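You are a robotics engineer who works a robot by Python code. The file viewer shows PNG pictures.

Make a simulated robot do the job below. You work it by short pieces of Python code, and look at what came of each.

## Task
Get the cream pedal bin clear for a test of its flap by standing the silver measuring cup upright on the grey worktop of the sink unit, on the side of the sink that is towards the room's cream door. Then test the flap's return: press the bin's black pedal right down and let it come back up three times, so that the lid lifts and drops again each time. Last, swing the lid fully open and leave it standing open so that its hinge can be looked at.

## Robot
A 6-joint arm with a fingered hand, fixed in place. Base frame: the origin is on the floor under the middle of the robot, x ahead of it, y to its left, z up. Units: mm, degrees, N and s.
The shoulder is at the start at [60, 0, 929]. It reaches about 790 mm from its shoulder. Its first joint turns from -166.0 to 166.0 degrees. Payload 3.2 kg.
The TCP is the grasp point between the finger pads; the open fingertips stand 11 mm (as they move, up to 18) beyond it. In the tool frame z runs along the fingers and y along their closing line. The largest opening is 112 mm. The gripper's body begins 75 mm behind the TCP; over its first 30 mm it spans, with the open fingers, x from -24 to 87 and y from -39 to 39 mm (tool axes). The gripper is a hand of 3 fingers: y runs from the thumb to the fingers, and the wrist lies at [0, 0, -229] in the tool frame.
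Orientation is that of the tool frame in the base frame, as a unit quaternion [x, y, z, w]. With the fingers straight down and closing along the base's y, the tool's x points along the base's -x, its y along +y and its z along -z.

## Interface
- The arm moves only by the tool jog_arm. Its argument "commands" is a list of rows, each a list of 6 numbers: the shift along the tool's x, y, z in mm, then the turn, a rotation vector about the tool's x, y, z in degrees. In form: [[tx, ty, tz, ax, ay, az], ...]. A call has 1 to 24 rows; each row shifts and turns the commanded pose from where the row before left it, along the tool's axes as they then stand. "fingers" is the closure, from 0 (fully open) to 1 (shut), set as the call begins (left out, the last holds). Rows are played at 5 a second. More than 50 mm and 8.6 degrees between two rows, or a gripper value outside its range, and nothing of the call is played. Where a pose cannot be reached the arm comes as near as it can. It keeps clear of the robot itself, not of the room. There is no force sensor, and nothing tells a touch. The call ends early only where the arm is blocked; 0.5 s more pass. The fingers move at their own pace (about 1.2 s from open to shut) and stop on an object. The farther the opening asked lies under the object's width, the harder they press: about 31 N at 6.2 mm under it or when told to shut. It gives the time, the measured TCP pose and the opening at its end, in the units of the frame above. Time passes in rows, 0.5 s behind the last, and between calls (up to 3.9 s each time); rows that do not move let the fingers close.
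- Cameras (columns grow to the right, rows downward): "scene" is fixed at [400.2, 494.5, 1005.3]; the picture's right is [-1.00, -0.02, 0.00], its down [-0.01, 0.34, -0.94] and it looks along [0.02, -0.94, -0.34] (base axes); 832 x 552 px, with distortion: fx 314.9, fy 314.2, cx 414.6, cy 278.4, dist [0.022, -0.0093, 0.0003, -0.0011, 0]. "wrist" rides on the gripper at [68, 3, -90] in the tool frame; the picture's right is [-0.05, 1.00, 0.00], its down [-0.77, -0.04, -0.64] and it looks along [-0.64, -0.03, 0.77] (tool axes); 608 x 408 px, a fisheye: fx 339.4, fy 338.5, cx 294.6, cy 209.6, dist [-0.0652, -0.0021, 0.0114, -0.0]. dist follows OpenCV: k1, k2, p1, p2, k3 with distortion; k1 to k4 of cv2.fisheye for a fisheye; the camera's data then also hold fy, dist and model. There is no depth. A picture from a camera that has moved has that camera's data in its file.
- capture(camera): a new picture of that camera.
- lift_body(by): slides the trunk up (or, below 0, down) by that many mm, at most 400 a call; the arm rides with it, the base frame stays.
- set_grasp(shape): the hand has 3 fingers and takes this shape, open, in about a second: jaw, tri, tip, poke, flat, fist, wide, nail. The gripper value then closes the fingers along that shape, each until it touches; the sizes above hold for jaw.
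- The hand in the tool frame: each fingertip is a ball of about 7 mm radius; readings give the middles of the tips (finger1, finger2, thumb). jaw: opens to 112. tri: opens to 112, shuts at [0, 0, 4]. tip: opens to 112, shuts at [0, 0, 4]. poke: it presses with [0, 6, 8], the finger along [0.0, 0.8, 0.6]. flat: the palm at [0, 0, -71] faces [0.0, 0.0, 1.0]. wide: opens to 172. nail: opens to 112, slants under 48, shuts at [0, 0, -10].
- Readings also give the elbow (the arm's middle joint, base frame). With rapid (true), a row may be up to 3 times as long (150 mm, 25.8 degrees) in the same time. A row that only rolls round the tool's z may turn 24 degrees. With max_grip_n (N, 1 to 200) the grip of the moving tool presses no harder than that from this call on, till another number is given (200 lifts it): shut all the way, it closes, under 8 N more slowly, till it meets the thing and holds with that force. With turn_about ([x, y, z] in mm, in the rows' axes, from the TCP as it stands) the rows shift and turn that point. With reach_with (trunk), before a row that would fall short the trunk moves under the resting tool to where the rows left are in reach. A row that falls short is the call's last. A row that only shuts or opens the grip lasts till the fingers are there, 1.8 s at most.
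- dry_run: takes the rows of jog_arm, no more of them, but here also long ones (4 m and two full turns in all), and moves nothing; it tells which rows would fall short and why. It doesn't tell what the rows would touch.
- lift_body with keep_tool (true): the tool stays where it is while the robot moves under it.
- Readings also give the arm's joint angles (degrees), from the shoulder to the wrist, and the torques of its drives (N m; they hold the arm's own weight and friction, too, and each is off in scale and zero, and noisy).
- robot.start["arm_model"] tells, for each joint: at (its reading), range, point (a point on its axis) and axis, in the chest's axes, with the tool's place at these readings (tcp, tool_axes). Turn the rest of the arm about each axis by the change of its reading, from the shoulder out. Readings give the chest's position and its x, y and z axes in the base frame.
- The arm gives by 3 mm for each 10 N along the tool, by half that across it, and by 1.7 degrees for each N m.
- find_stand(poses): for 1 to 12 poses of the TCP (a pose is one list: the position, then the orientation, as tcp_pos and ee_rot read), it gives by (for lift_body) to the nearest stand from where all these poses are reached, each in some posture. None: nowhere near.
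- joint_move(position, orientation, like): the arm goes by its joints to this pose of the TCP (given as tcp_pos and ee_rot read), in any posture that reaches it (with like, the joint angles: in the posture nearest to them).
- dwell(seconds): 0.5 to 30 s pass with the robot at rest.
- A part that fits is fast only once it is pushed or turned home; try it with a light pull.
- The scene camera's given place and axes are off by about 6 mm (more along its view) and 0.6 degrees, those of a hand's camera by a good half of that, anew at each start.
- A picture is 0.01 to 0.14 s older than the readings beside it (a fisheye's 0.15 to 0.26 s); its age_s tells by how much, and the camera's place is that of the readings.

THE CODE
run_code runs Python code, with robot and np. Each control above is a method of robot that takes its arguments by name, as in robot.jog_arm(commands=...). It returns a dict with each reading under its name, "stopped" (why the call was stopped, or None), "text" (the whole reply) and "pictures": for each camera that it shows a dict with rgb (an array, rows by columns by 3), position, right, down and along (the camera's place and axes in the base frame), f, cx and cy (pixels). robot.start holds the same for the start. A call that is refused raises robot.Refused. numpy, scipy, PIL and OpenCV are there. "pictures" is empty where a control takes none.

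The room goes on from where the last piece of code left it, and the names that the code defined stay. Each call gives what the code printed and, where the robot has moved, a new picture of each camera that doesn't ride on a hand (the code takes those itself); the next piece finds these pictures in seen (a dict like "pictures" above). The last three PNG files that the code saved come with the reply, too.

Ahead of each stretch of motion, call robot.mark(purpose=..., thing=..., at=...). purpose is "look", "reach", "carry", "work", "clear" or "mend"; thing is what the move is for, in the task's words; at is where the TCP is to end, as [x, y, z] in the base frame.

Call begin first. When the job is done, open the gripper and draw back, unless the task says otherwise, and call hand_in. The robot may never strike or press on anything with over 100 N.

Request:
begin()

```text
The code runs in /workdir/runs/start0.
clock: 0.0
tcp_pos: [368.4, -161.3, 1085.1]
ee_rot: [0.0, 1.0, 0.0, 0.0]
finger_gap: 112.1
shape: jaw
fingertips: [[9.6, 62.3, 4.8], [-10.3, 61.8, 5.1], [0.3, -63.2, 4.3]]
joint angles: [27.6, 14.6, 0.0, 58.8, -50.8, 135.6, -168.4]
joint torques: [-0.25, -9.23, -0.26, -4.74, 0.01, 0.04, -0.02]
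elbow: [155.2, -51.6, 1205.8]
trunk travel left (down, up): [-412.0, 178.0]
chest position: [-0.1, 0.5, 929.5]
chest axes: [[1.0, 0.0, 0.0], [0.0, 1.0, 0.0], [0.0, 0.0, 1.0]]
at 0 s; pictures: scene
```

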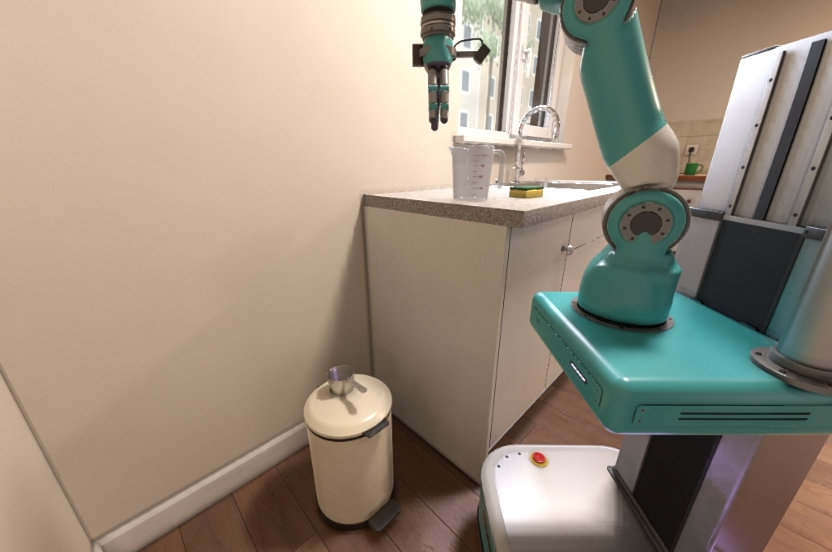

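```python
from PIL import Image
import json
s=robot.start
for k,v in s.items():
    if k not in('pictures',): print(k, v)
print({k:v for k,v in s['pictures']['scene'].items() if k!='rgb'})
im=Image.fromarray(s['pictures']['scene']['rgb'])
im.crop((260,330,460,552)).resize((1000,1110),Image.LANCZOS).save('a.png')
im.crop((340,60,720,290)).resize((1520,920),Image.LANCZOS).save('b.png')
r=robot.capture(camera='wrist')
print({k:v for k,v in r['pictures']['wrist'].items() if k!='rgb'})
Image.fromarray(r['pictures']['wrist']['rgb']).resize((1216,816),Image.LANCZOS).save('c.png')
```

```text
stopped None
text clock: 0.0
tcp_pos: [368.4, -161.3, 1085.1]
ee_rot: [0.0, 1.0, 0.0, 0.0]
finger_gap: 112.1
shape: jaw
fingertips: [[9.6, 62.3, 4.8], [-10.3, 61.8, 5.1], [0.3, -63.2, 4.3]]
joint angles: [27.6, 14.6, 0.0, 58.8, -50.8, 135.6, -168.4]
joint torques: [-0.25, -9.23, -0.26, -4.74, 0.01, 0.04, -0.02]
elbow: [155.2, -51.6, 1205.8]
trunk travel left (down, up): [-412.0, 178.0]
chest position: [-0.1, 0.5, 929.5]
chest axes: [[1.0, 0.0, 0.0], [0.0, 1.0, 0.0], [0.0, 0.0, 1.0]]
clock 0.0
tcp_pos [368.4, -161.3, 1085.1]
ee_rot [0.0, 1.0, 0.0, 0.0]
finger_gap 112.1
shape jaw
fingertips [[9.6, 62.3, 4.8], [-10.3, 61.8, 5.1], [0.3, -63.2, 4.3]]
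joint angles [27.6, 14.6, 0.0, 58.8, -50.8, 135.6, -168.4]
joint torques [-0.25, -9.23, -0.26, -4.74, 0.01, 0.04, -0.02]
elbow [155.2, -51.6, 1205.8]
trunk travel left (down, up) [-412.0, 178.0]
chest position [-0.1, 0.5, 929.5]
chest axes [[1.0, 0.0, 0.0], [0.0, 1.0, 0.0], [0.0, 0.0, 1.0]]
arm_model {'at': [27.62, 14.61, 0.0, 58.78, -50.8, 135.62, -168.41], 'range': [[-164.0, 164.0], [-84.0, 118.0], [0.0, 0.0], [2.0, 147.0], [-164.0, 164.0], [-164.0, 164.0], [-172.0, 172.0]], 'point': [[60.0, 0.0, -152.2], [60.0, 0.0, 0.1], [79.9, -10.4, 85.9], [155.2, -49.8, 277.7], [217.6, -82.5, 334.1], [368.5, -161.4, 384.8], [368.5, -161.4, 314.8]], 'axis': [[0.0, 0.0, -1.0], [0.4636, 0.8861, 0.0], [0.0, 0.0, 0.0], [0.4636, 0.8861, 0.0], [0.8491, -0.4443, 0.2857], [0.8483, 0.1739, -0.5001], [0.0, 0.0001, -1.0]], 'slides': [False, False, False, False, False, False, False], 'tcp': [368.5, -161.4, 156.1], 'tool_axes': [[-1.0, 0.0001, 0.0], [0.0001, 1.0, 0.0001], [0.0, 0.0001, -1.0]]}
{'position': array([ 400.2,  494.5, 1005.3]), 'right': array([-0.9998, -0.0212,  0.    ]), 'down': array([-0.0072,  0.3375, -0.9413]), 'along': array([ 0.02  , -0.9411, -0.3376]), 'f': 314.9, 'cx': 414.6, 'cy': 278.4, 'fy': 314.2, 'dist': array([ 0.022 , -0.0093,  0.0003, -0.0011,  0.    ]), 'model': 'radial', 'age_s': 0.079}
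{'position': array([ 302.3, -159.1, 1175.6]), 'right': array([4.700e-02, 9.989e-01, 9.000e-04]), 'down': array([ 0.7713, -0.0368,  0.6354]), 'along': array([ 0.6347, -0.0292, -0.7722]), 'f': 339.4, 'cx': 294.6, 'cy': 209.6, 'fy': 338.5, 'dist': array([-0.0652, -0.0021,  0.0114, -0.    ]), 'model': 'fisheye', 'age_s': 0.196}
at 0 s; pictures: a.png, b.png, c.png
```

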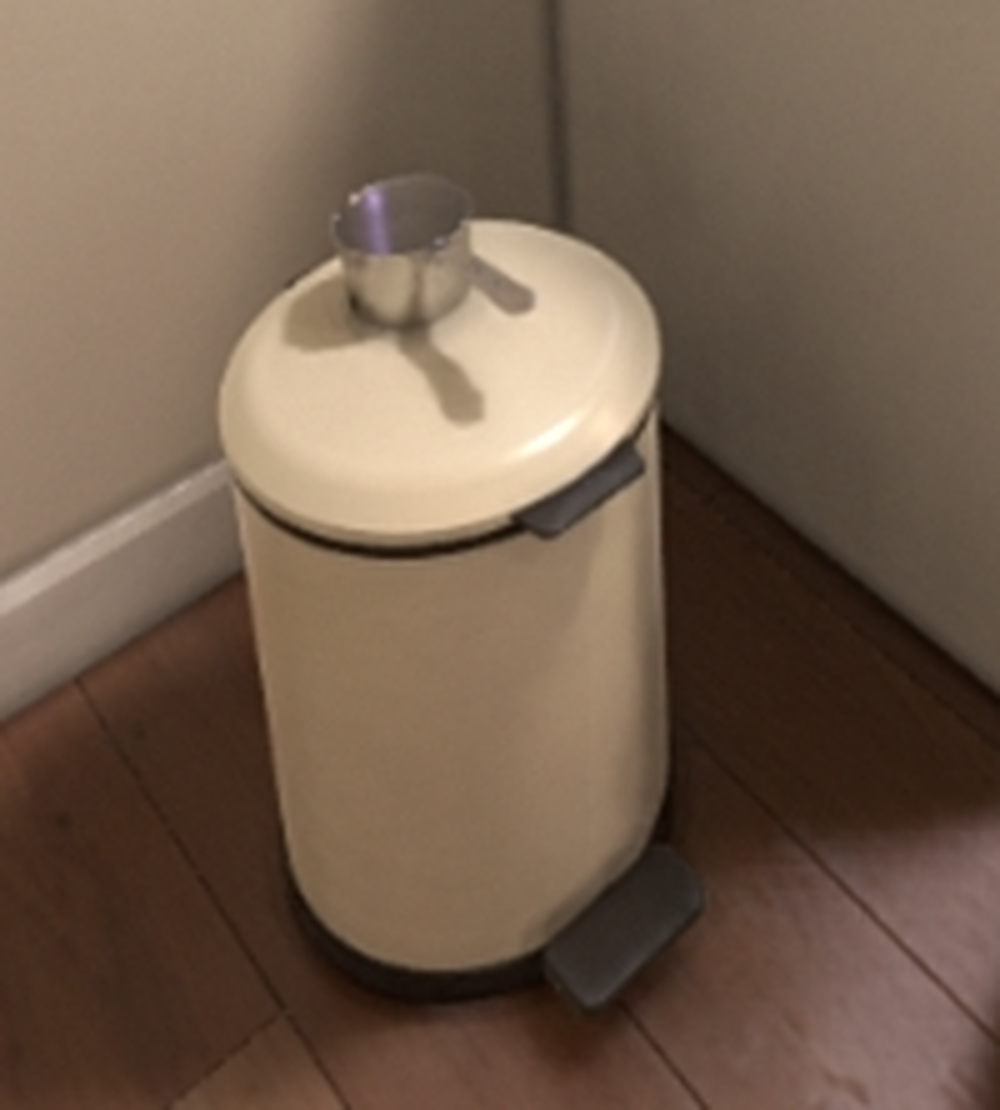

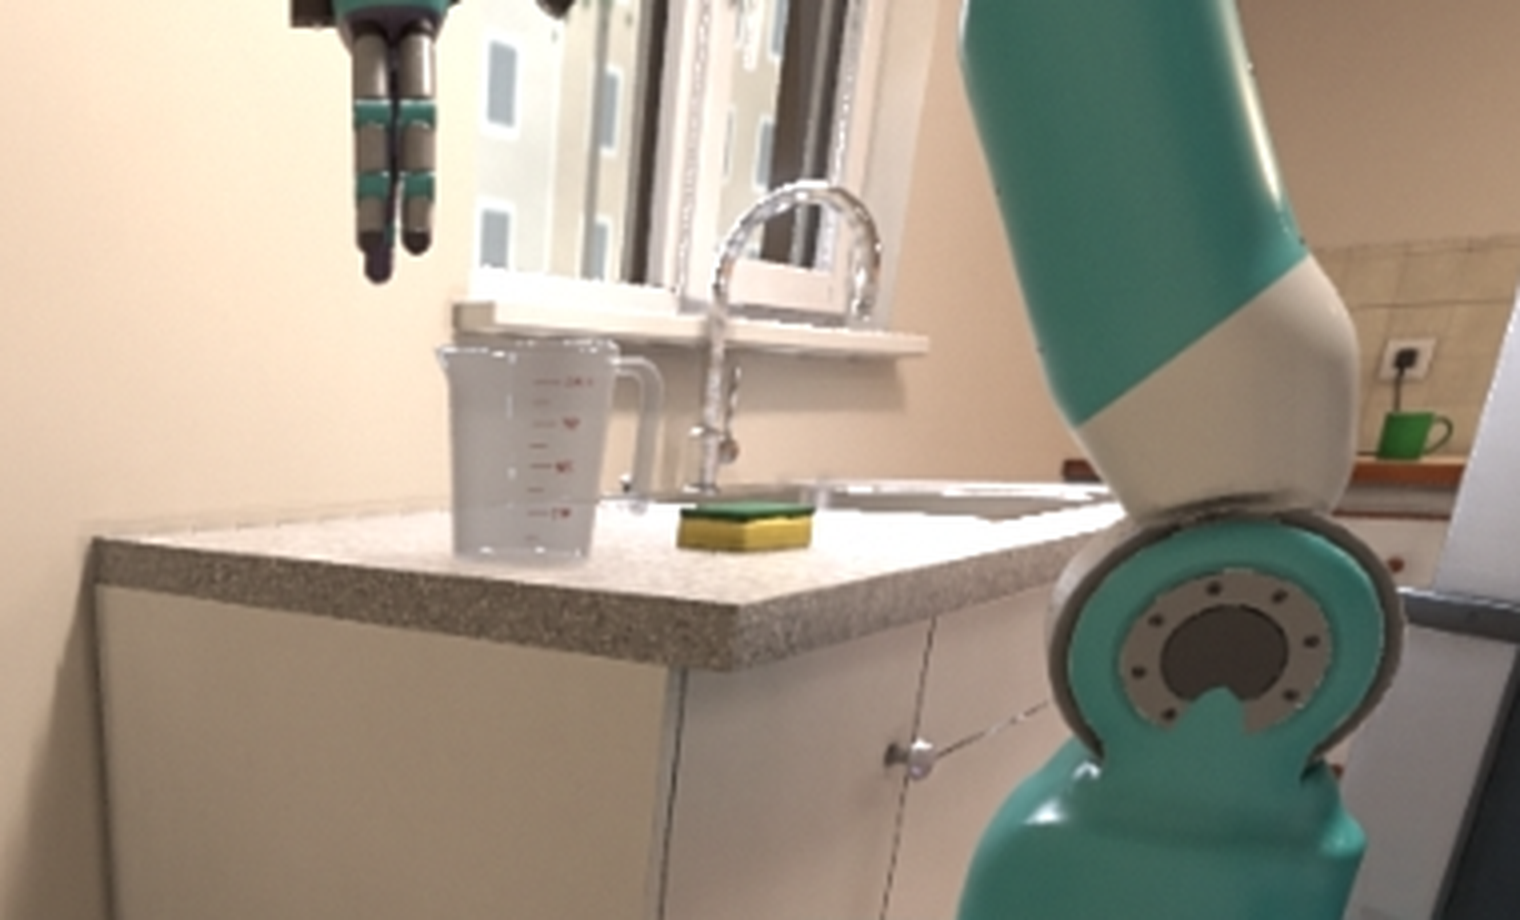

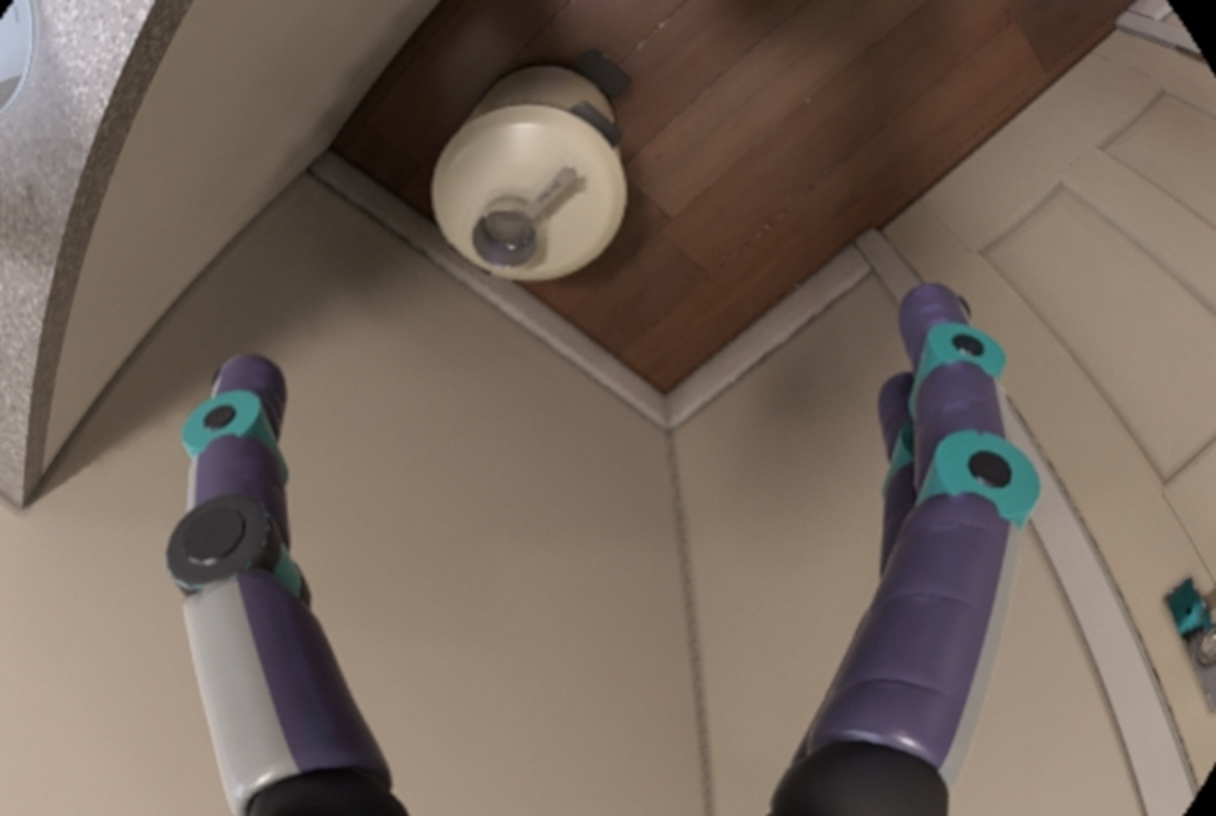

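```python
import cv2
from scipy.spatial.transform import Rotation as Rot
from scipy.optimize import least_squares
np.set_printoptions(precision=2,suppress=True)
def KK(p): return np.array([[p['f'],0,p['cx']],[0,p['fy'],p['cy']],[0,0,1.]])
def RR(p):
    M=np.array([p['right'],p['down'],p['along']],float)
    u,_,vt=np.linalg.svd(M); return u@vt
def ray(p,uv):
    a=np.array(uv,float).reshape(1,1,2)
    if p['model']=='fisheye': n=cv2.fisheye.undistortPoints(a,KK(p),np.array(p['dist'],float))
    else: n=cv2.undistortPoints(a,KK(p),np.array(p['dist'],float))
    d=RR(p).T@np.array([n[0,0,0],n[0,0,1],1.]); return np.array(p['position'],float),d/np.linalg.norm(d)
def proj(p,X):
    X=np.array(X,float).reshape(-1,3); c=(X-np.array(p['position']))@RR(p).T
    if p['model']=='fisheye':
        r=np.hypot(c[:,0],c[:,1]); th=np.arctan2(r,c[:,2]); k=p['dist']
        td=th*(1+k[0]*th**2+k[1]*th**4+k[2]*th**6+k[3]*th**8)
        s=td/np.maximum(r,1e-9)
        return np.c_[p['f']*c[:,0]*s+p['cx'],p['fy']*c[:,1]*s+p['cy']]
    uv,_=cv2.projectPoints(c,np.zeros(3),np.zeros(3),KK(p),np.array(p['dist'],float)); return uv.reshape(-1,2)
def onz(p,uv,z):
    o,d=ray(p,uv); return o+d*(z-o[2])/d[2]
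def tri(*obs):
    A=np.zeros((3,3));b=np.zeros(3);rs=[]
    for p,uv in obs:
        o,d=ray(p,uv);M=np.eye(3)-np.outer(d,d);A+=M;b+=M@o;rs.append((o,M))
    X=np.linalg.solve(A,b); return X,[round(float(np.linalg.norm(M@(X-o))),1) for o,M in rs]
def crop(p,box,s,name,grid=None,pts=None):
    from PIL import ImageDraw
    im=Image.fromarray(p['rgb']).crop(box).resize((int((box[2]-box[0])*s),int((box[3]-box[1])*s)),Image.BICUBIC)
    d=ImageDraw.Draw(im)
    if grid:
        for u in range((box[0]//grid+1)*grid,box[2],grid):
            x=(u+.5-box[0])*s; d.line([(x,0),(x,8)],fill='red'); d.text((x+2,8),str(u),fill='red')
        for v in range((box[1]//grid+1)*grid,box[3],grid):
            y=(v+.5-box[1])*s; d.line([(0,y),(8,y)],fill='red'); d.text((10,y-4),str(v),fill='red')
    if pts is not None:
        for u,v in proj(p,pts):
            x=(u+.5-box[0])*s;y=(v+.5-box[1])*s; d.ellipse([x-1.5,y-1.5,x+1.5,y+1.5],fill=(0,255,0))
    im.save(name)
S0=robot.start['pictures']['scene']; W0=r['pictures']['wrist']
crop(W0,(205,15,335,150),8,'a.png',10)
crop(S0,(295,355,410,445),9,'b.png',10)
crop(S0,(310,470,420,545),9,'c.png',10)
def sa(x,y): return (260+x/5-.5,330+y/5-.5)
def sb(x,y): return (340+x/4-.5,60+y/4-.5)
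def wa(x,y): return (x/2-.5,y/2-.5)
print('cup rim',tri((S0,sa(402,215)),(W0,wa(505,239))))
print('handle end',tri((S0,sa(524,303)),(W0,wa(575,178))))
print('pedal',tri((S0,sa(628,927)),(W0,wa(603,73))))
print('top back corner',tri((S0,sb(95,540)),(W0,wa(22,505))))
print('room corner',onz(W0,wa(665,393),0),onz(S0,(100,545),70), tri((W0,wa(668,428)),(S0,(93,541))))
print('unit corner',onz(W0,wa(330,150),0),onz(S0,(487,487),0))
```

```text
cup rim (array([ 630.94, -275.95,  433.33]), [3.8, 3.8])
handle end (array([ 547.99, -187.03,  446.74]), [0.9, 0.9])
pedal (array([ 497.07, -146.19,   36.59]), [2.7, 2.7])
top back corner (array([ 608.09, -685.05,  902.36]), [5.1, 5.1])
room corner [1199.38  -36.81    0.  ] [1229.51  -35.66   70.  ] (array([1238.43,  -35.95,   81.56]), [5.8, 5.8])
unit corner [ 591.34 -657.86    0.  ] [ 176.25 -265.65   -0.  ]
at 0 s; pictures: a.png, b.png, c.png
```

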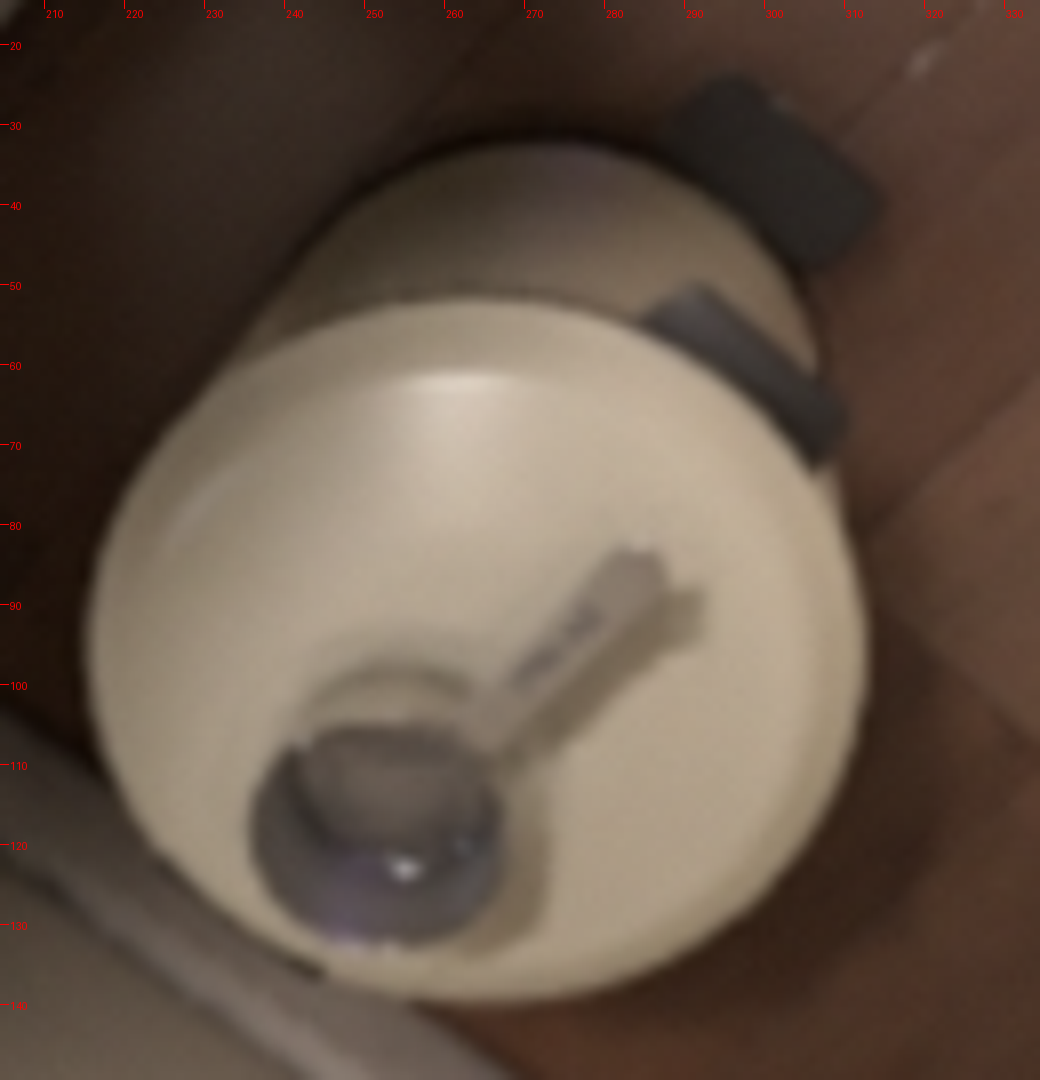

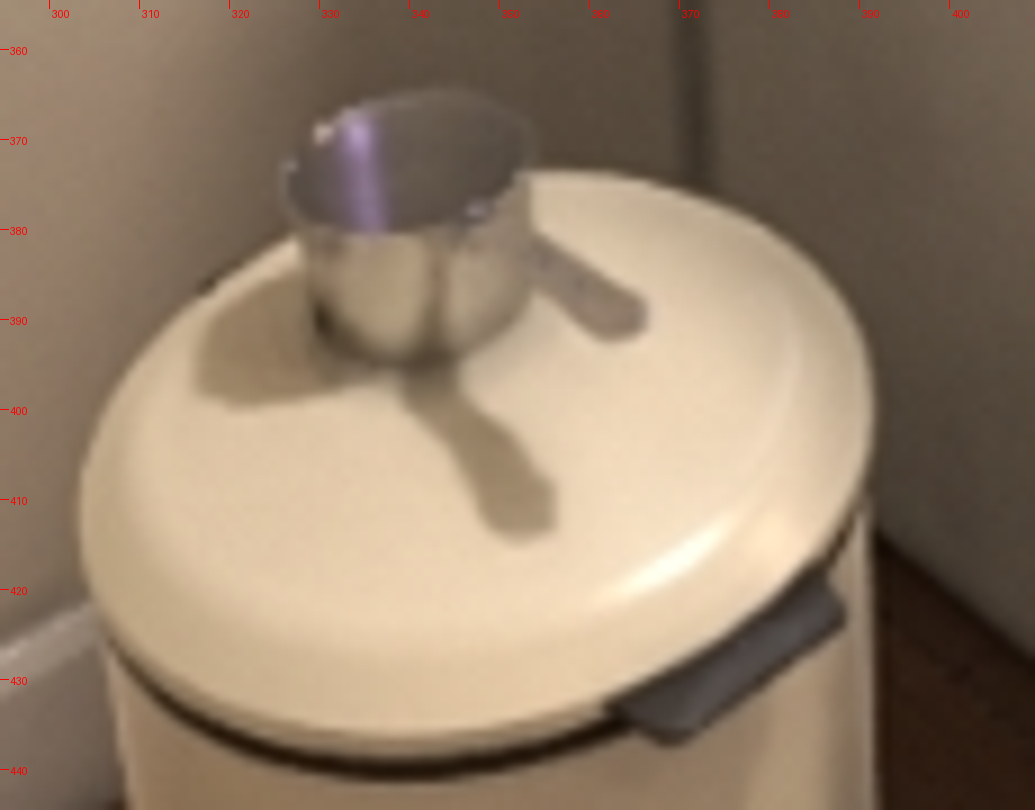

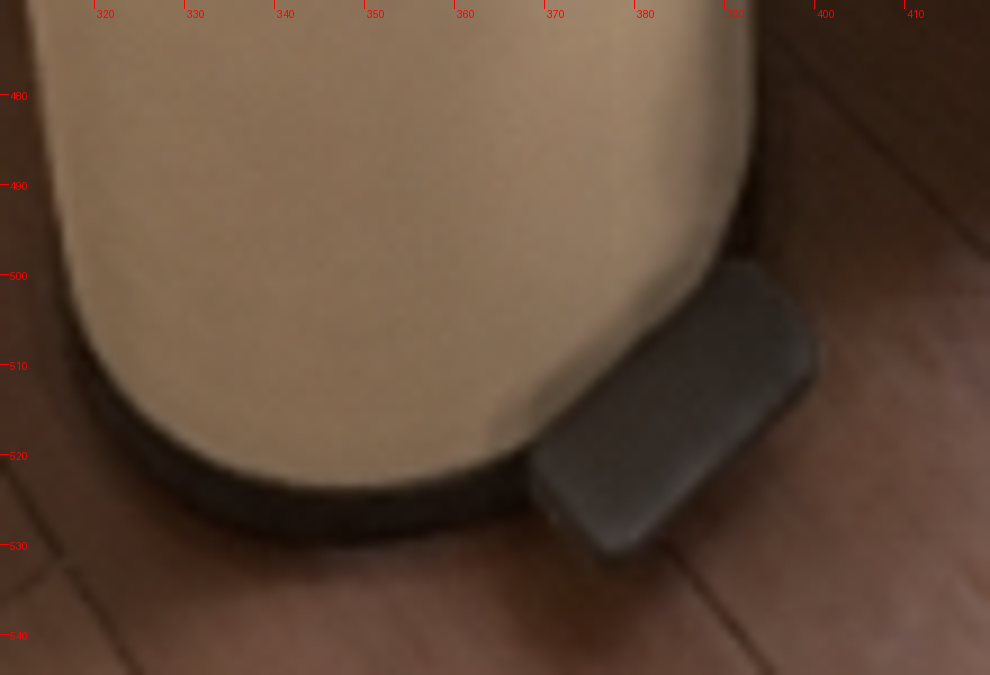

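```python
def A_(x,y): return (205+x/8-.5,15+y/8-.5)
def B_(x,y): return (295+x/9-.5,355+y/9-.5)
def C_(x,y): return (310+x/9-.5,470+y/9-.5)
def fitcirc(obs,x0):
    def f(x):
        return [np.hypot(*(onz(p,uv,x[2])[:2]-x[:2]))-x[3] for p,uv in obs]
    s=least_squares(f,x0); return s.x,np.round(s.fun,1)
lidW=[A_(*q) for q in [(85,650),(120,500),(230,370),(480,298),(640,325),(820,480),(868,650),(830,820),(700,955),(500,1002),(330,972),(160,860)]]
lidS=[B_(*q) for q in [(79,515),(120,370),(110,630),(250,725),(400,755),(560,725),(840,530),(875,400),(800,255),(600,172)]]
print('lid',fitcirc([(W0,q) for q in lidW]+[(S0,q) for q in lidS],[600,-250,370,120]))
cW=[A_(*q) for q in [(248,825),(280,760),(380,722),(470,752),(503,830),(470,915),(380,950),(285,915)]]
cS=[B_(*q) for q in [(283,180),(320,125),(440,90),(510,110),(533,145),(480,212),(370,235),(305,218)]]
print('cup',fitcirc([(W0,q) for q in cW]+[(S0,q) for q in cS],[630,-275,430,35]))
print('tab c1',tri((W0,A_(700,280)),(S0,B_(848,618))))
print('tab c2',tri((W0,A_(852,415)),(S0,B_(680,748))))
print('tab r1',tri((W0,A_(640,322)),(S0,B_(818,572))))
print('tab r2',tri((W0,A_(815,472)),(S0,B_(607,708))))
print('ped c1',tri((W0,A_(735,68)),(S0,C_(830,358))))
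print('ped c2',tri((W0,A_(890,200)),(S0,C_(610,560))))
print('ped r1',tri((W0,A_(655,130)),(S0,C_(740,245))))
print('ped r2',tri((W0,A_(815,280)),(S0,C_(520,465))))
print('handle end',tri((W0,A_(648,558)),(S0,B_(635,330))))
for z in(900,):
    for n,q in dict(back=sb(95,540),front=sb(742,603),frontfar=sb(1120,507),jugL=sb(453,556),jugR=sb(590,556),jugF=sb(520,562),spongeL=sb(678,547),spongeM=sb(745,551),spongeR=sb(812,546),sink=sb(860,515),sink2=sb(690,500),tap=sb(708,492)).items():
        print(n,onz(S0,q,z))
for q in [(22,505),(35,350),(60,250),(100,110),(150,0)]: print(onz(W0,wa(*q),900))
print('baseboard',[onz(W0,wa(*q),0) for q in [(332,150),(430,222),(600,347),(665,393),(855,243),(1115,28)]])
print('unit side floor',[onz(W0,wa(*q),0) for q in [(332,146),(380,70),(438,0)]])
crop(S0,(440,120,640,240),7,'a.png',10)
crop(S0,(420,260,832,552),3,'b.png',20)
crop(W0,(0,0,160,280),4,'c.png',20)
```

```text
lid (array([ 606.24, -252.18,  350.5 ,  127.94]), array([ 0.5,  1.7,  2.8,  1. ,  2.8,  0.8, -1.2, -0.5, -0.4, -5.2, -5.7,
       -1. ,  0.6,  5.9,  1.6,  0.8,  2.7, -0.5, -3.7, -5. , -3.5,  5.4]))
cup (array([ 630.66, -276.79,  434.42,   38.9 ]), array([ 0.9,  2.2,  3.2,  4.1, -0.4, -3.5, -4.5, -2.3,  4.3,  3.7,  0.3,
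       -2.5, -3.1, -3.6, -1.3,  2.5]))
tab c1 (array([ 480.21, -173.21,  349.68]), [3.7, 3.7])
tab c2 (array([ 525.84, -128.17,  346.85]), [1.4, 1.4])
tab r1 (array([ 492.33, -192.14,  348.99]), [2.7, 2.7])
tab r2 (array([ 546.84, -140.45,  347.66]), [3.5, 3.5])
ped c1 (array([ 448.74, -159.39,   41.9 ]), [3.0, 3.0])
ped c2 (array([511.95, -98.02,  41.17]), [4.1, 4.1])
ped r1 (array([ 478.16, -193.63,   44.42]), [6.4, 6.4])
ped r2 (array([ 547.34, -130.1 ,   33.65]), [2.2, 2.2])
handle end (array([ 543.53, -190.35,  439.34]), [2.6, 2.6])
back [ 624.03 -752.47  900.  ]
front [ 142.02 -308.94  900.  ]
frontfar [ -638.23 -1256.91   900.  ]
jugL [ 294.09 -606.    900.  ]
jugR [ 178.32 -607.15  900.  ]
jugF [ 244.43 -557.21  900.  ]
spongeL [  82.88 -690.4   900.  ]
spongeM [  34.62 -651.8   900.  ]
spongeR [ -40.44 -699.52  900.  ]
sink [ -245.67 -1113.31   900.  ]
sink2 [ -128.71 -1441.1    900.  ]
tap [ -219.15 -1670.36   900.  ]
[ 603.22 -683.52  900.  ]
[ 450.73 -535.19  900.  ]
[ 387.56 -467.64  900.  ]
[ 317.43 -403.27  900.  ]
[ 271.77 -357.57  900.  ]
baseboard [array([ 592.07, -653.77,    0.  ]), array([ 767.05, -483.81,   -0.  ]), array([1073.17, -174.04,    0.  ]), array([1199.38,  -36.81,    0.  ]), array([835.33, 345.66,   0.  ]), array([247.52, 953.66,   0.  ])]
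unit side floor [array([ 583.99, -652.26,    0.  ]), array([ 451.28, -535.57,    0.  ]), array([ 335.27, -417.13,    0.  ])]
at 0 s; pictures: a.png, b.png, c.png
```

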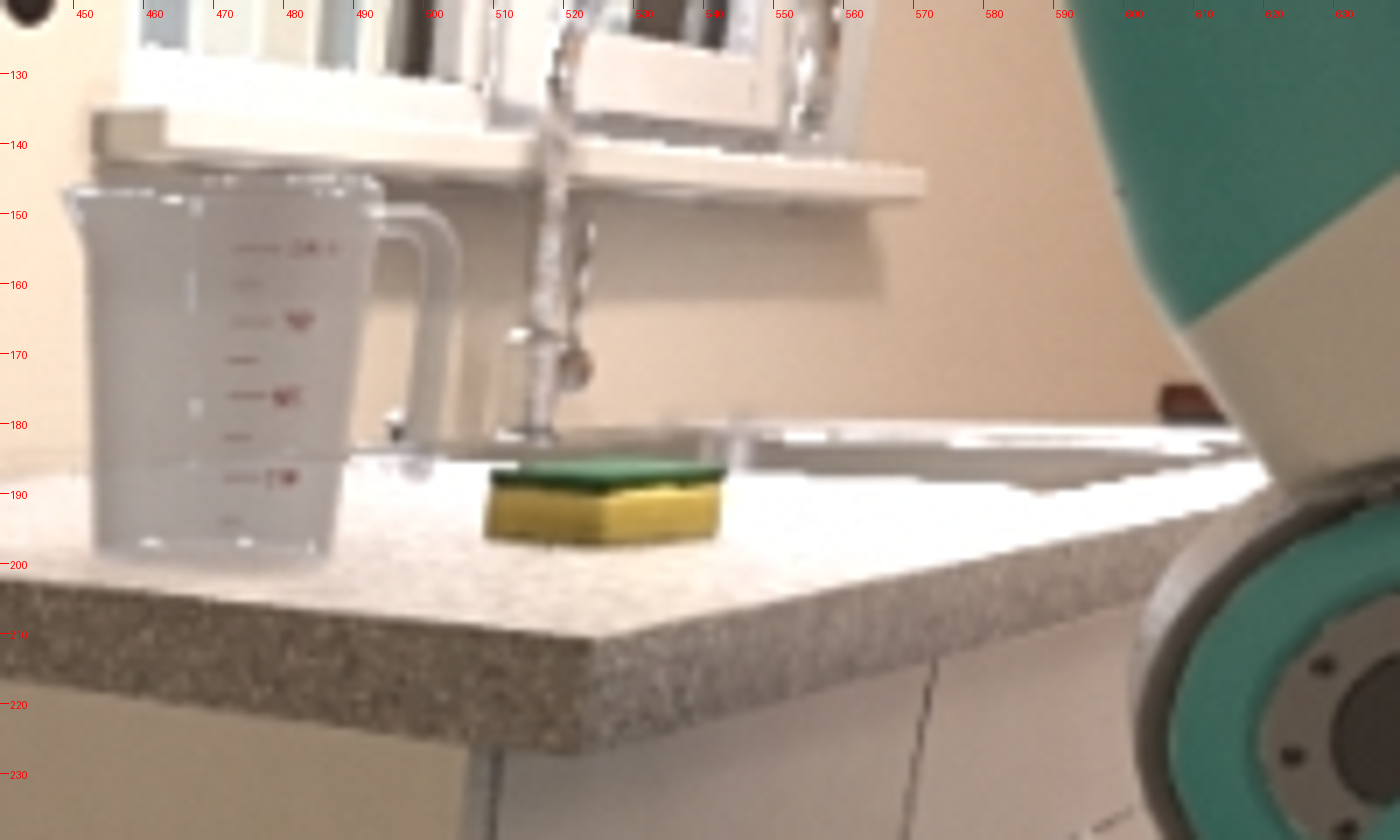

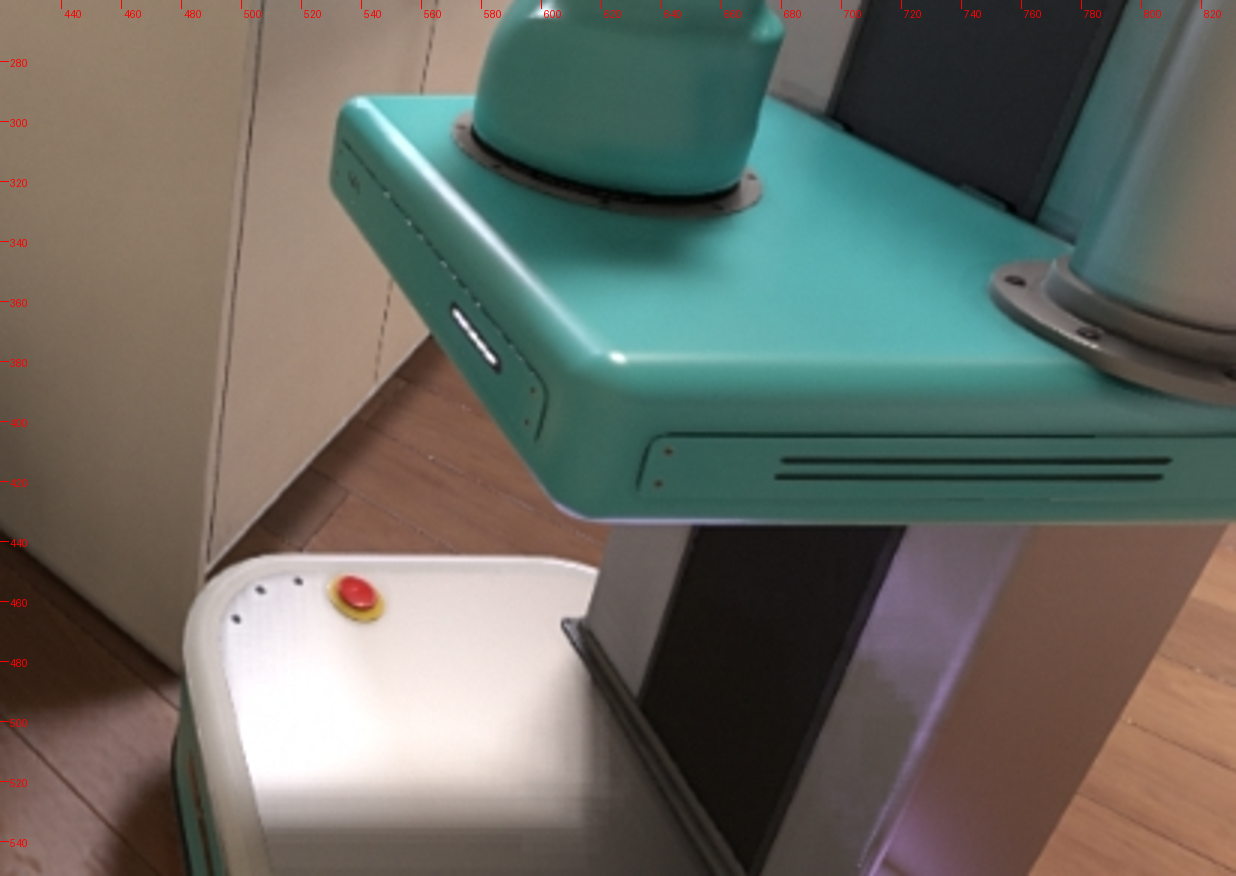

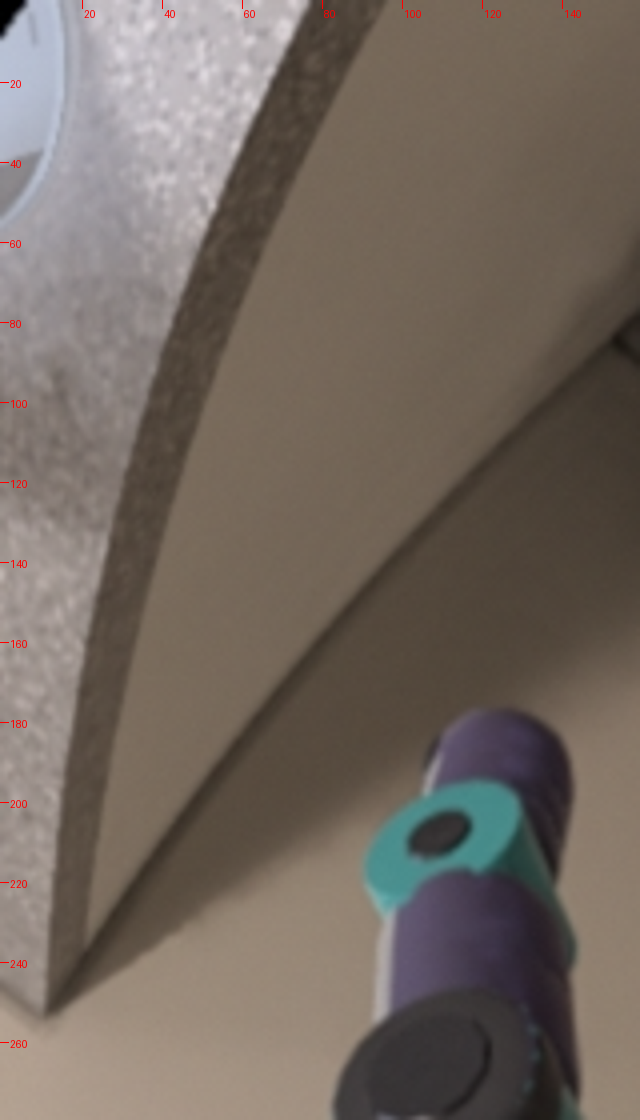

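```python
AM=robot.start['arm_model']
JA=np.array(AM['at']);JP=np.array(AM['point']);JX=np.array(AM['axis']);JR=np.array(AM['range'])
IDX=[0,1,3,4,5,6]
def fk(q,chest):
    R=np.eye(3);t=np.zeros(3);pts={}
    for i in IDX:
        pts[i]=R@JP[i]+t+[0,0,chest]
        Ri=Rot.from_rotvec(JX[i]/np.linalg.norm(JX[i])*np.radians(q[i]-JA[i])).as_matrix()
        t=R@(JP[i]-Ri@JP[i])+t;R=R@Ri
    return R@np.array(AM['tcp'])+t+[0,0,chest],R@np.array(AM['tool_axes']).T,pts
def ik(p,R,chest,q0):
    def f(x):
        q=np.zeros(7);q[IDX]=x;pp,RR_,_=fk(q,chest)
        return np.r_[pp-p,200*Rot.from_matrix(RR_@R.T).as_rotvec()]
    s=least_squares(f,np.array(q0)[IDX]);q=np.zeros(7);q[IDX]=s.x
    return q,np.linalg.norm(s.fun)
def ori(az,tilt,roll=0):
    # fingers lean by tilt from straight down towards azimuth az; camera on the near/under side
    return (Rot.from_euler('z',az,degrees=True)*Rot.from_euler('y',-tilt,degrees=True)*Rot.from_quat([0,1,0,0])*Rot.from_euler('z',roll,degrees=True)).as_matrix()
print(ori(0,30))
def sim(way,q0,n=6):
    q=np.array(q0,float)
    for (p0,R0,c0,_),(p1,R1,c1,name) in zip(way[:-1],way[1:]):
        rv=Rot.from_matrix(R0.T@R1).as_rotvec();qs=[];em=0
        for s in np.linspace(0,1,n+1)[1:]:
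            q,e=ik(np.array(p0)*(1-s)+np.array(p1)*s,R0@Rot.from_rotvec(rv*s).as_matrix(),c0*(1-s)+c1*s,q);qs.append(q);em=max(em,e)
        qs=np.array(qs);bad=((qs<JR[:,0]-1e-6)|(qs>JR[:,1]+1e-6)).any(0)
        print(name,np.round(q[IDX]),'err',round(em,1),'LIMIT' if bad.any() else '',np.where(bad)[0],'elbow',np.round(fk(q,c1)[2][3]),'wrist',np.round(fk(q,c1)[2][5]))
    return q
Rg=ori(-22,28)
cup=np.array([631,-277,415.])
way=[([368.4,-161.3,1085.1],ori(0,0),929,'s'),([368.4,-161.3,755.1],ori(0,0),599,'down'),(cup-Rg[:,2]*110,Rg,599,'pre'),(cup,Rg,599,'grasp'),
(cup+[-30,15,100],Rg,599,'lift'),([480,-200,640],ori(-25,28),599,'back'),([480,-200,990],ori(-25,28),949,'up'),([300,-290,1000],ori(-50,28),949,'mid'),([166,-410,935],ori(-72,28),949,'place'),
([250,-250,1030],ori(-50,28),949,'away'),([420,-90,900],ori(-30,28),949,'away2'),([420,-90,468],ori(-30,28),517,'down'),([470,-120,200],ori(-45,28),517,'abovepedal'),([485,-133,50],ori(-45,28),517,'pedal'),([485,-133,15],ori(-45,28),517,'pressed'),
([450,-100,200],ori(-45,55),517,'up'),([470,-118,320],ori(-45,80),517,'pretab'),([505,-152,325],ori(-45,80),517,'tab'),([560,-207,540],ori(-42,80),517,'45'),([696,-342,620],ori(-32,85),517,'90'),([725,-371,615],ori(-30,90),517,'100')]
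sim(way,JA)
# robot's own base and shelf
for z in (200,250,300): print(z,[np.round(onz(S0,q,z)) for q in [(482,470),(500,447),(605,446),(495,550)]])
for z in (720,740,760): print(z,[np.round(onz(S0,q,z)) for q in [(537,293),(622,380),(575,303),(672,323)]])
```

```text
[[-0.87  0.    0.5 ]
 [ 0.    1.    0.  ]
 [-0.5   0.   -0.87]]
down [  28.   15.   59.  -51.  136. -168.] err 0.0  [] elbow [155. -50. 877.] wrist [ 368. -161.  984.]
pre [  27.   43.   72.   -7.   43. -109.] err 0.0  [] elbow [ 260. -103.  794.] wrist [ 484. -217.  714.]
grasp [  27.   63.   54.   -7.   41. -108.] err 0.0  [] elbow [ 309. -125.  704.] wrist [ 531. -237.  617.]
lift [  27.   46.   64.   -9.   48. -109.] err 0.0  [] elbow [ 272. -107.  778.] wrist [ 501. -222.  717.]
back [  26.   13.   93.  -14.   54. -105.] err 0.0  [] elbow [148. -42. 880.] wrist [ 383. -155.  842.]
up [  26.   13.   93.  -14.   54. -105.] err 0.0  [] elbow [ 148.  -42. 1230.] wrist [ 383. -155. 1192.]
mid [  51.   -5.  112.  -13.   52. -105.] err 0.0  [] elbow [  66.   -7. 1247.] wrist [ 231. -208. 1202.]
place [  77.    8.  112.   -5.   37. -107.] err 0.0  [] elbow [  77.  -71. 1238.] wrist [ 133. -308. 1137.]
away [  54.  -17.  117.  -14.   62. -112.] err 0.0  [] elbow [  27.   46. 1241.] wrist [ 181. -168. 1232.]
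away2 [  8.   3. 127. -32.  30. -56.] err 0.0  [] elbow [ 107.   -6. 1243.] wrist [ 327.  -36. 1102.]
down [  8.   3. 127. -32.  30. -56.] err 0.0  [] elbow [107.  -6. 811.] wrist [327. -36. 670.]
abovepedal [   7.   56.  115. -136.   25.   69.] err 0.0  [] elbow [322. -34. 655.] wrist [394. -44. 402.]
pedal [   9.   85.   90. -145.   28.   76.] err 0.0  [] elbow [354. -48. 509.] wrist [409. -57. 252.]
pressed [   9.   92.   83. -144.   27.   75.] err 0.0  [] elbow [351. -47. 474.] wrist [409. -57. 217.]
up [  -7.   69.  125. -155.   75.   81.] err 0.0  [] elbow [346.  36. 593.] wrist [318.  32. 331.]
pretab [  -9.   63.  130. -160.  106.   67.] err 0.0  [] elbow [335.  45. 622.] wrist [311.  41. 360.]
tab [  -1.   62.  124. -165.  101.   63.] err 0.0 LIMIT [4] elbow [336.   7. 628.] wrist [346.   7. 365.]
45 [  10.   25.  119. -153.   60.   50.] err 0.0 LIMIT [4] elbow [214. -26. 771.] wrist [393. -56. 580.]
90 [  27.   46.   63. -164.   18.   66.] err 0.0 LIMIT [4] elbow [ 273. -106.  696.] wrist [ 503. -221.  640.]
100 [  29.   59.   44. -178.   15.   81.] err 0.0 LIMIT [4] elbow [ 297. -130.  641.] wrist [ 527. -257.  615.]
200 [array([ 225., -164.,  200.]), array([ 157., -241.,  200.]), array([-163., -254.,  200.]), array([231.,  30., 200.])]
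250 [array([ 236., -123.,  250.]), array([ 172., -196.,  250.]), array([-128., -207.,  250.]), array([242.,  59., 250.])]
300 [array([247., -82., 300.]), array([ 187., -150.,  300.]), array([ -93., -161.,  300.]), array([252.,  88., 300.])]
720 [array([ 125., -204.,  720.]), array([116., 117., 720.]), array([  61., -148.,  720.]), array([-81., -59., 720.])]
740 [array([ 144., -155.,  740.]), array([136., 143., 740.]), array([  85., -103.,  740.]), array([-47., -20., 740.])]
760 [array([ 163., -106.,  760.]), array([156., 170., 760.]), array([109., -58., 760.]), array([-13.,  19., 760.])]
at 0 s; pictures: none, as the robot has not moved
```

```python
from scipy.interpolate import CubicSpline, PchipInterpolator
from scipy.spatial.transform import Slerp, RotationSpline
ST={'p':np.array(robot.start['tcp_pos'],float),'R':Rot.from_quat(robot.start['ee_rot']).as_matrix(),'r':robot.start}
LOG=[]
def show(r):
    print({k:r[k] for k in ('clock','tcp_pos','ee_rot','finger_gap','joint angles','joint torques','chest position','stopped')})
def sync(r):
    ST['p']=np.array(r['tcp_pos'],float);ST['R']=Rot.from_quat(r['ee_rot']).as_matrix();ST['r']=r
def plan(way,step=42,astep=7.5,ease=2,p0=None,R0=None):
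    P=[ST['p'] if p0 is None else np.array(p0,float)]+[np.array(w[0],float) for w in way];Rs=[ST['R'] if R0 is None else R0]+[w[1] for w in way]
    c=[0]
    for i in range(1,len(P)):
        c.append(c[-1]+max(np.linalg.norm(P[i]-P[i-1])/step,np.degrees(Rot.from_matrix(Rs[i-1].T@Rs[i]).magnitude())/astep,1e-3))
    c=np.array(c);ps=PchipInterpolator(c,np.array(P));rs=Slerp(c,Rot.from_matrix(np.array(Rs)))
    t=np.linspace(0,c[-1],600);pp=ps(t);rr=rs(t)
    d=np.maximum(np.linalg.norm(np.diff(pp,axis=0),axis=1)/step,np.degrees((rr[:-1].inv()*rr[1:]).magnitude())/astep)+1e-9
    L=np.r_[0,np.cumsum(d)]
    n=1
    while True:
        w=np.array([min(1,(i+1)/(ease+1),(n-i)/(ease+1)) for i in range(n)])
        if w.sum()>=L[-1]:break
        n+=1
    tt=np.clip(np.interp(np.cumsum(w)/w.sum()*L[-1],L,t),0,c[-1])
    return [(ps(x),rs(x).as_matrix()) for x in tt]
def torows(poses,p=None,R=None):
    p=ST['p'] if p is None else p;R=ST['R'] if R is None else R;rows=[]
    for p1,R1 in poses:
        rows.append([float(x) for x in np.r_[R.T@(p1-p),np.degrees(Rot.from_matrix(R.T@R1).as_rotvec())]]);p,R=np.array(p1,float),R1
    return rows
def check(poses,chest=None,q=None):
    q=np.array(ST['r']['joint angles'] if q is None else q,float);chest=ST['r']['chest position'][2] if chest is None else chest
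    for p,R in poses:
        q,e=ik(p,R,chest,q);pts=fk(q,chest)[2];print(np.round(p),np.round(q[IDX]),round(e,1),'el',np.round(pts[3]),'wr',np.round(pts[5]))
    return q
def run(poses,**kw):
    rows=torows(poses);assert len(rows)<=24,len(rows)
    r=robot.jog_arm(commands=rows,**kw);LOG.append(r)
    if r['stopped']: print(r['text']);sync(r)
    else: ST['p'],ST['R']=np.array(poses[-1][0],float),poses[-1][1];ST['r']=r
    show(r);print('off',np.round(np.array(r['tcp_pos'])-poses[-1][0],1),np.round(np.degrees((Rot.from_quat(r['ee_rot'])*Rot.from_matrix(poses[-1][1]).inv()).as_rotvec()),2))
    return r
def cap(c): return robot.capture(camera=c)['pictures'][c]
def save(p,name,s=2): Image.fromarray(p['rgb']).resize((int(p['rgb'].shape[1]*s),int(p['rgb'].shape[0]*s)),Image.LANCZOS).save(name)
Rg=ori(-19,28);cup=np.array([631,-277,416.])
robot.mark(purpose='reach',thing='silver measuring cup',at=[631,-277,416])
r=robot.lift_body(by=-180);sync(r);show(r)
W1=cap('wrist');save(W1,'a.png')
pre=cup-Rg[:,2]*115
ps_=plan([(pre,Rg)]);check(ps_)
check([(cup,Rg)])
print(robot.dry_run(commands=torows(ps_+[(cup,Rg)]))['text'])
```

```text
{'clock': 2.7, 'tcp_pos': [368.4, -162.1, 905.9], 'ee_rot': [0.0, 1.0, 0.0, 0.0], 'finger_gap': 112.1, 'joint angles': [27.6, 14.5, 0.0, 59.0, -50.6, 135.3, -168.2], 'joint torques': [-0.24, -9.86, -0.24, -4.59, 0.11, 0.01, 0.02], 'chest position': [1.3, 0.7, 750.3], 'stopped': None}
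[ 375. -165.  894.] [  28.   14.   62.  -46.  129. -164.] 0.0 el [ 154.  -50. 1028.] wr [ 371. -164. 1123.]
[ 388. -171.  871.] [  28.   14.   68.  -39.  118. -156.] 0.0 el [ 153.  -50. 1029.] wr [ 378. -169. 1099.]
[ 407. -180.  835.] [  28.   15.   74.  -31.  103. -147.] 0.0 el [ 157.  -52. 1027.] wr [ 387. -176. 1063.]
[ 426. -189.  800.] [  28.   17.   80.  -25.   91. -141.] 0.0 el [ 165.  -57. 1023.] wr [ 396. -182. 1027.]
[ 445. -197.  765.] [  29.   20.   84.  -19.   79. -135.] 0.0 el [ 176.  -63. 1017.] wr [ 406. -188.  990.]
[ 465. -206.  729.] [  29.   23.   87.  -15.   68. -131.] 0.0 el [ 190.  -71. 1009.] wr [ 415. -194.  952.]
[ 484. -215.  694.] [  29.   27.   88.  -11.   58. -127.] 0.0 el [206. -80. 997.] wr [ 425. -200.  915.]
[ 503. -224.  659.] [  29.   32.   89.   -7.   48. -123.] 0.0 el [224. -90. 982.] wr [ 435. -205.  876.]
[ 522. -233.  623.] [  29.   38.   88.   -3.   40. -121.] 0.0 el [ 242. -100.  964.] wr [ 446. -210.  838.]
[ 541. -242.  588.] [  29.   44.   86.    1.   32. -119.] 0.0 el [ 261. -109.  941.] wr [ 456. -215.  799.]
[ 561. -251.  553.] [  28.   50.   83.    5.   26. -118.] 0.0 el [ 279. -118.  913.] wr [ 467. -220.  759.]
[ 574. -256.  529.] [  28.   55.   80.    8.   22. -117.] 0.0 el [ 290. -124.  893.] wr [ 475. -223.  733.]
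[ 580. -259.  518.] [  28.   57.   78.    9.   20. -117.] 0.0 el [ 295. -126.  882.] wr [ 478. -224.  719.]
[ 631. -277.  416.] [  27.   84.   42.    1.   30. -113.] 0.0 el [ 325. -136.  745.] wr [ 529. -242.  618.]
every row is in reach
fingertips at the last pose, as now bent (base frame): [[645.0, -215.0, 406.0], [662.0, -221.0, 416.0], [612.0, -336.0, 412.0]]
at 3 s; pictures: scene, a.png
```

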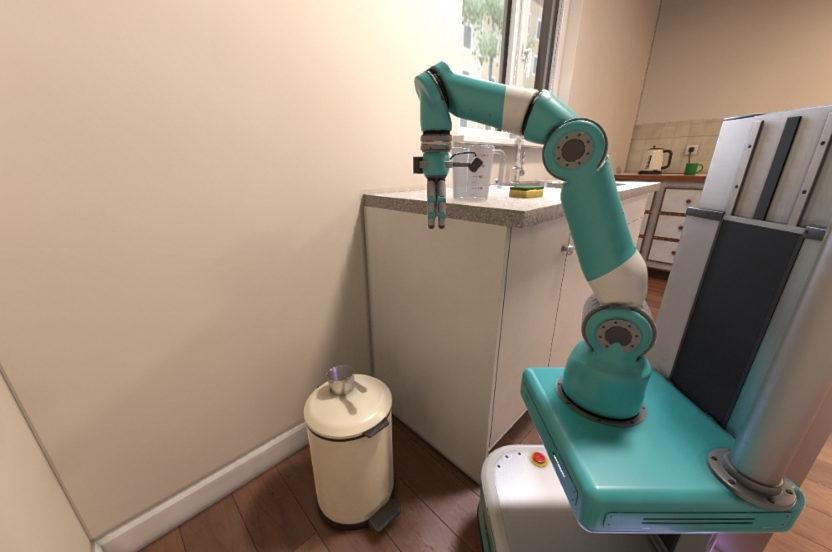

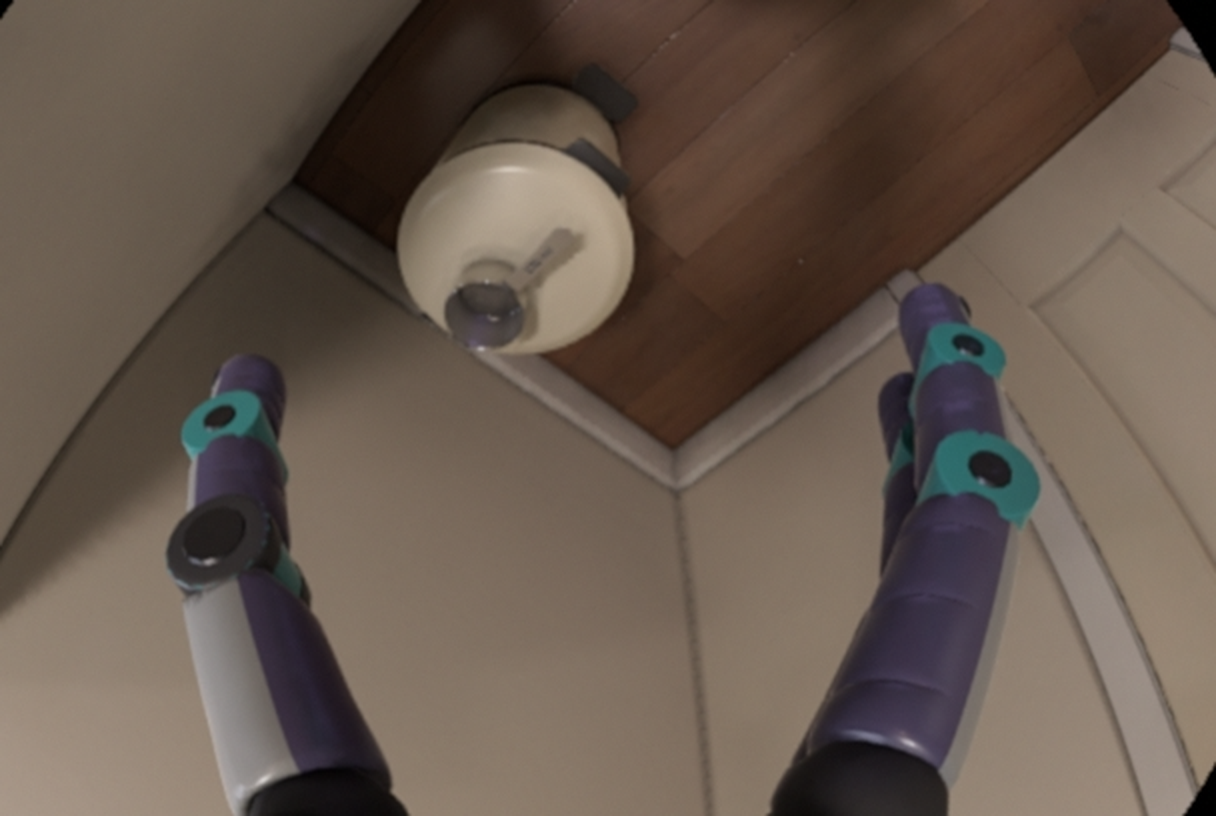

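```python
S1=seen['scene']
r=run(ps_)
W2=cap('wrist');save(W2,'a.png')
S2=cap('scene');crop(S2,(290,270,440,450),6,'b.png',10)
```

```text
{'clock': 5.7, 'tcp_pos': [578.4, -258.3, 516.3], 'ee_rot': [0.16, 0.957, -0.038, 0.238], 'finger_gap': 112.1, 'joint angles': [28.2, 57.3, 0.0, 78.3, 9.7, 20.2, -117.3], 'joint torques': [-0.35, -17.2, -0.21, -4.37, 0.16, -0.24, -0.06], 'chest position': [1.3, 0.7, 750.4], 'stopped': None}
off [-1.6  1.1 -1.2] [0.22 0.03 0.07]
at 6 s; pictures: scene, a.png, b.png
```

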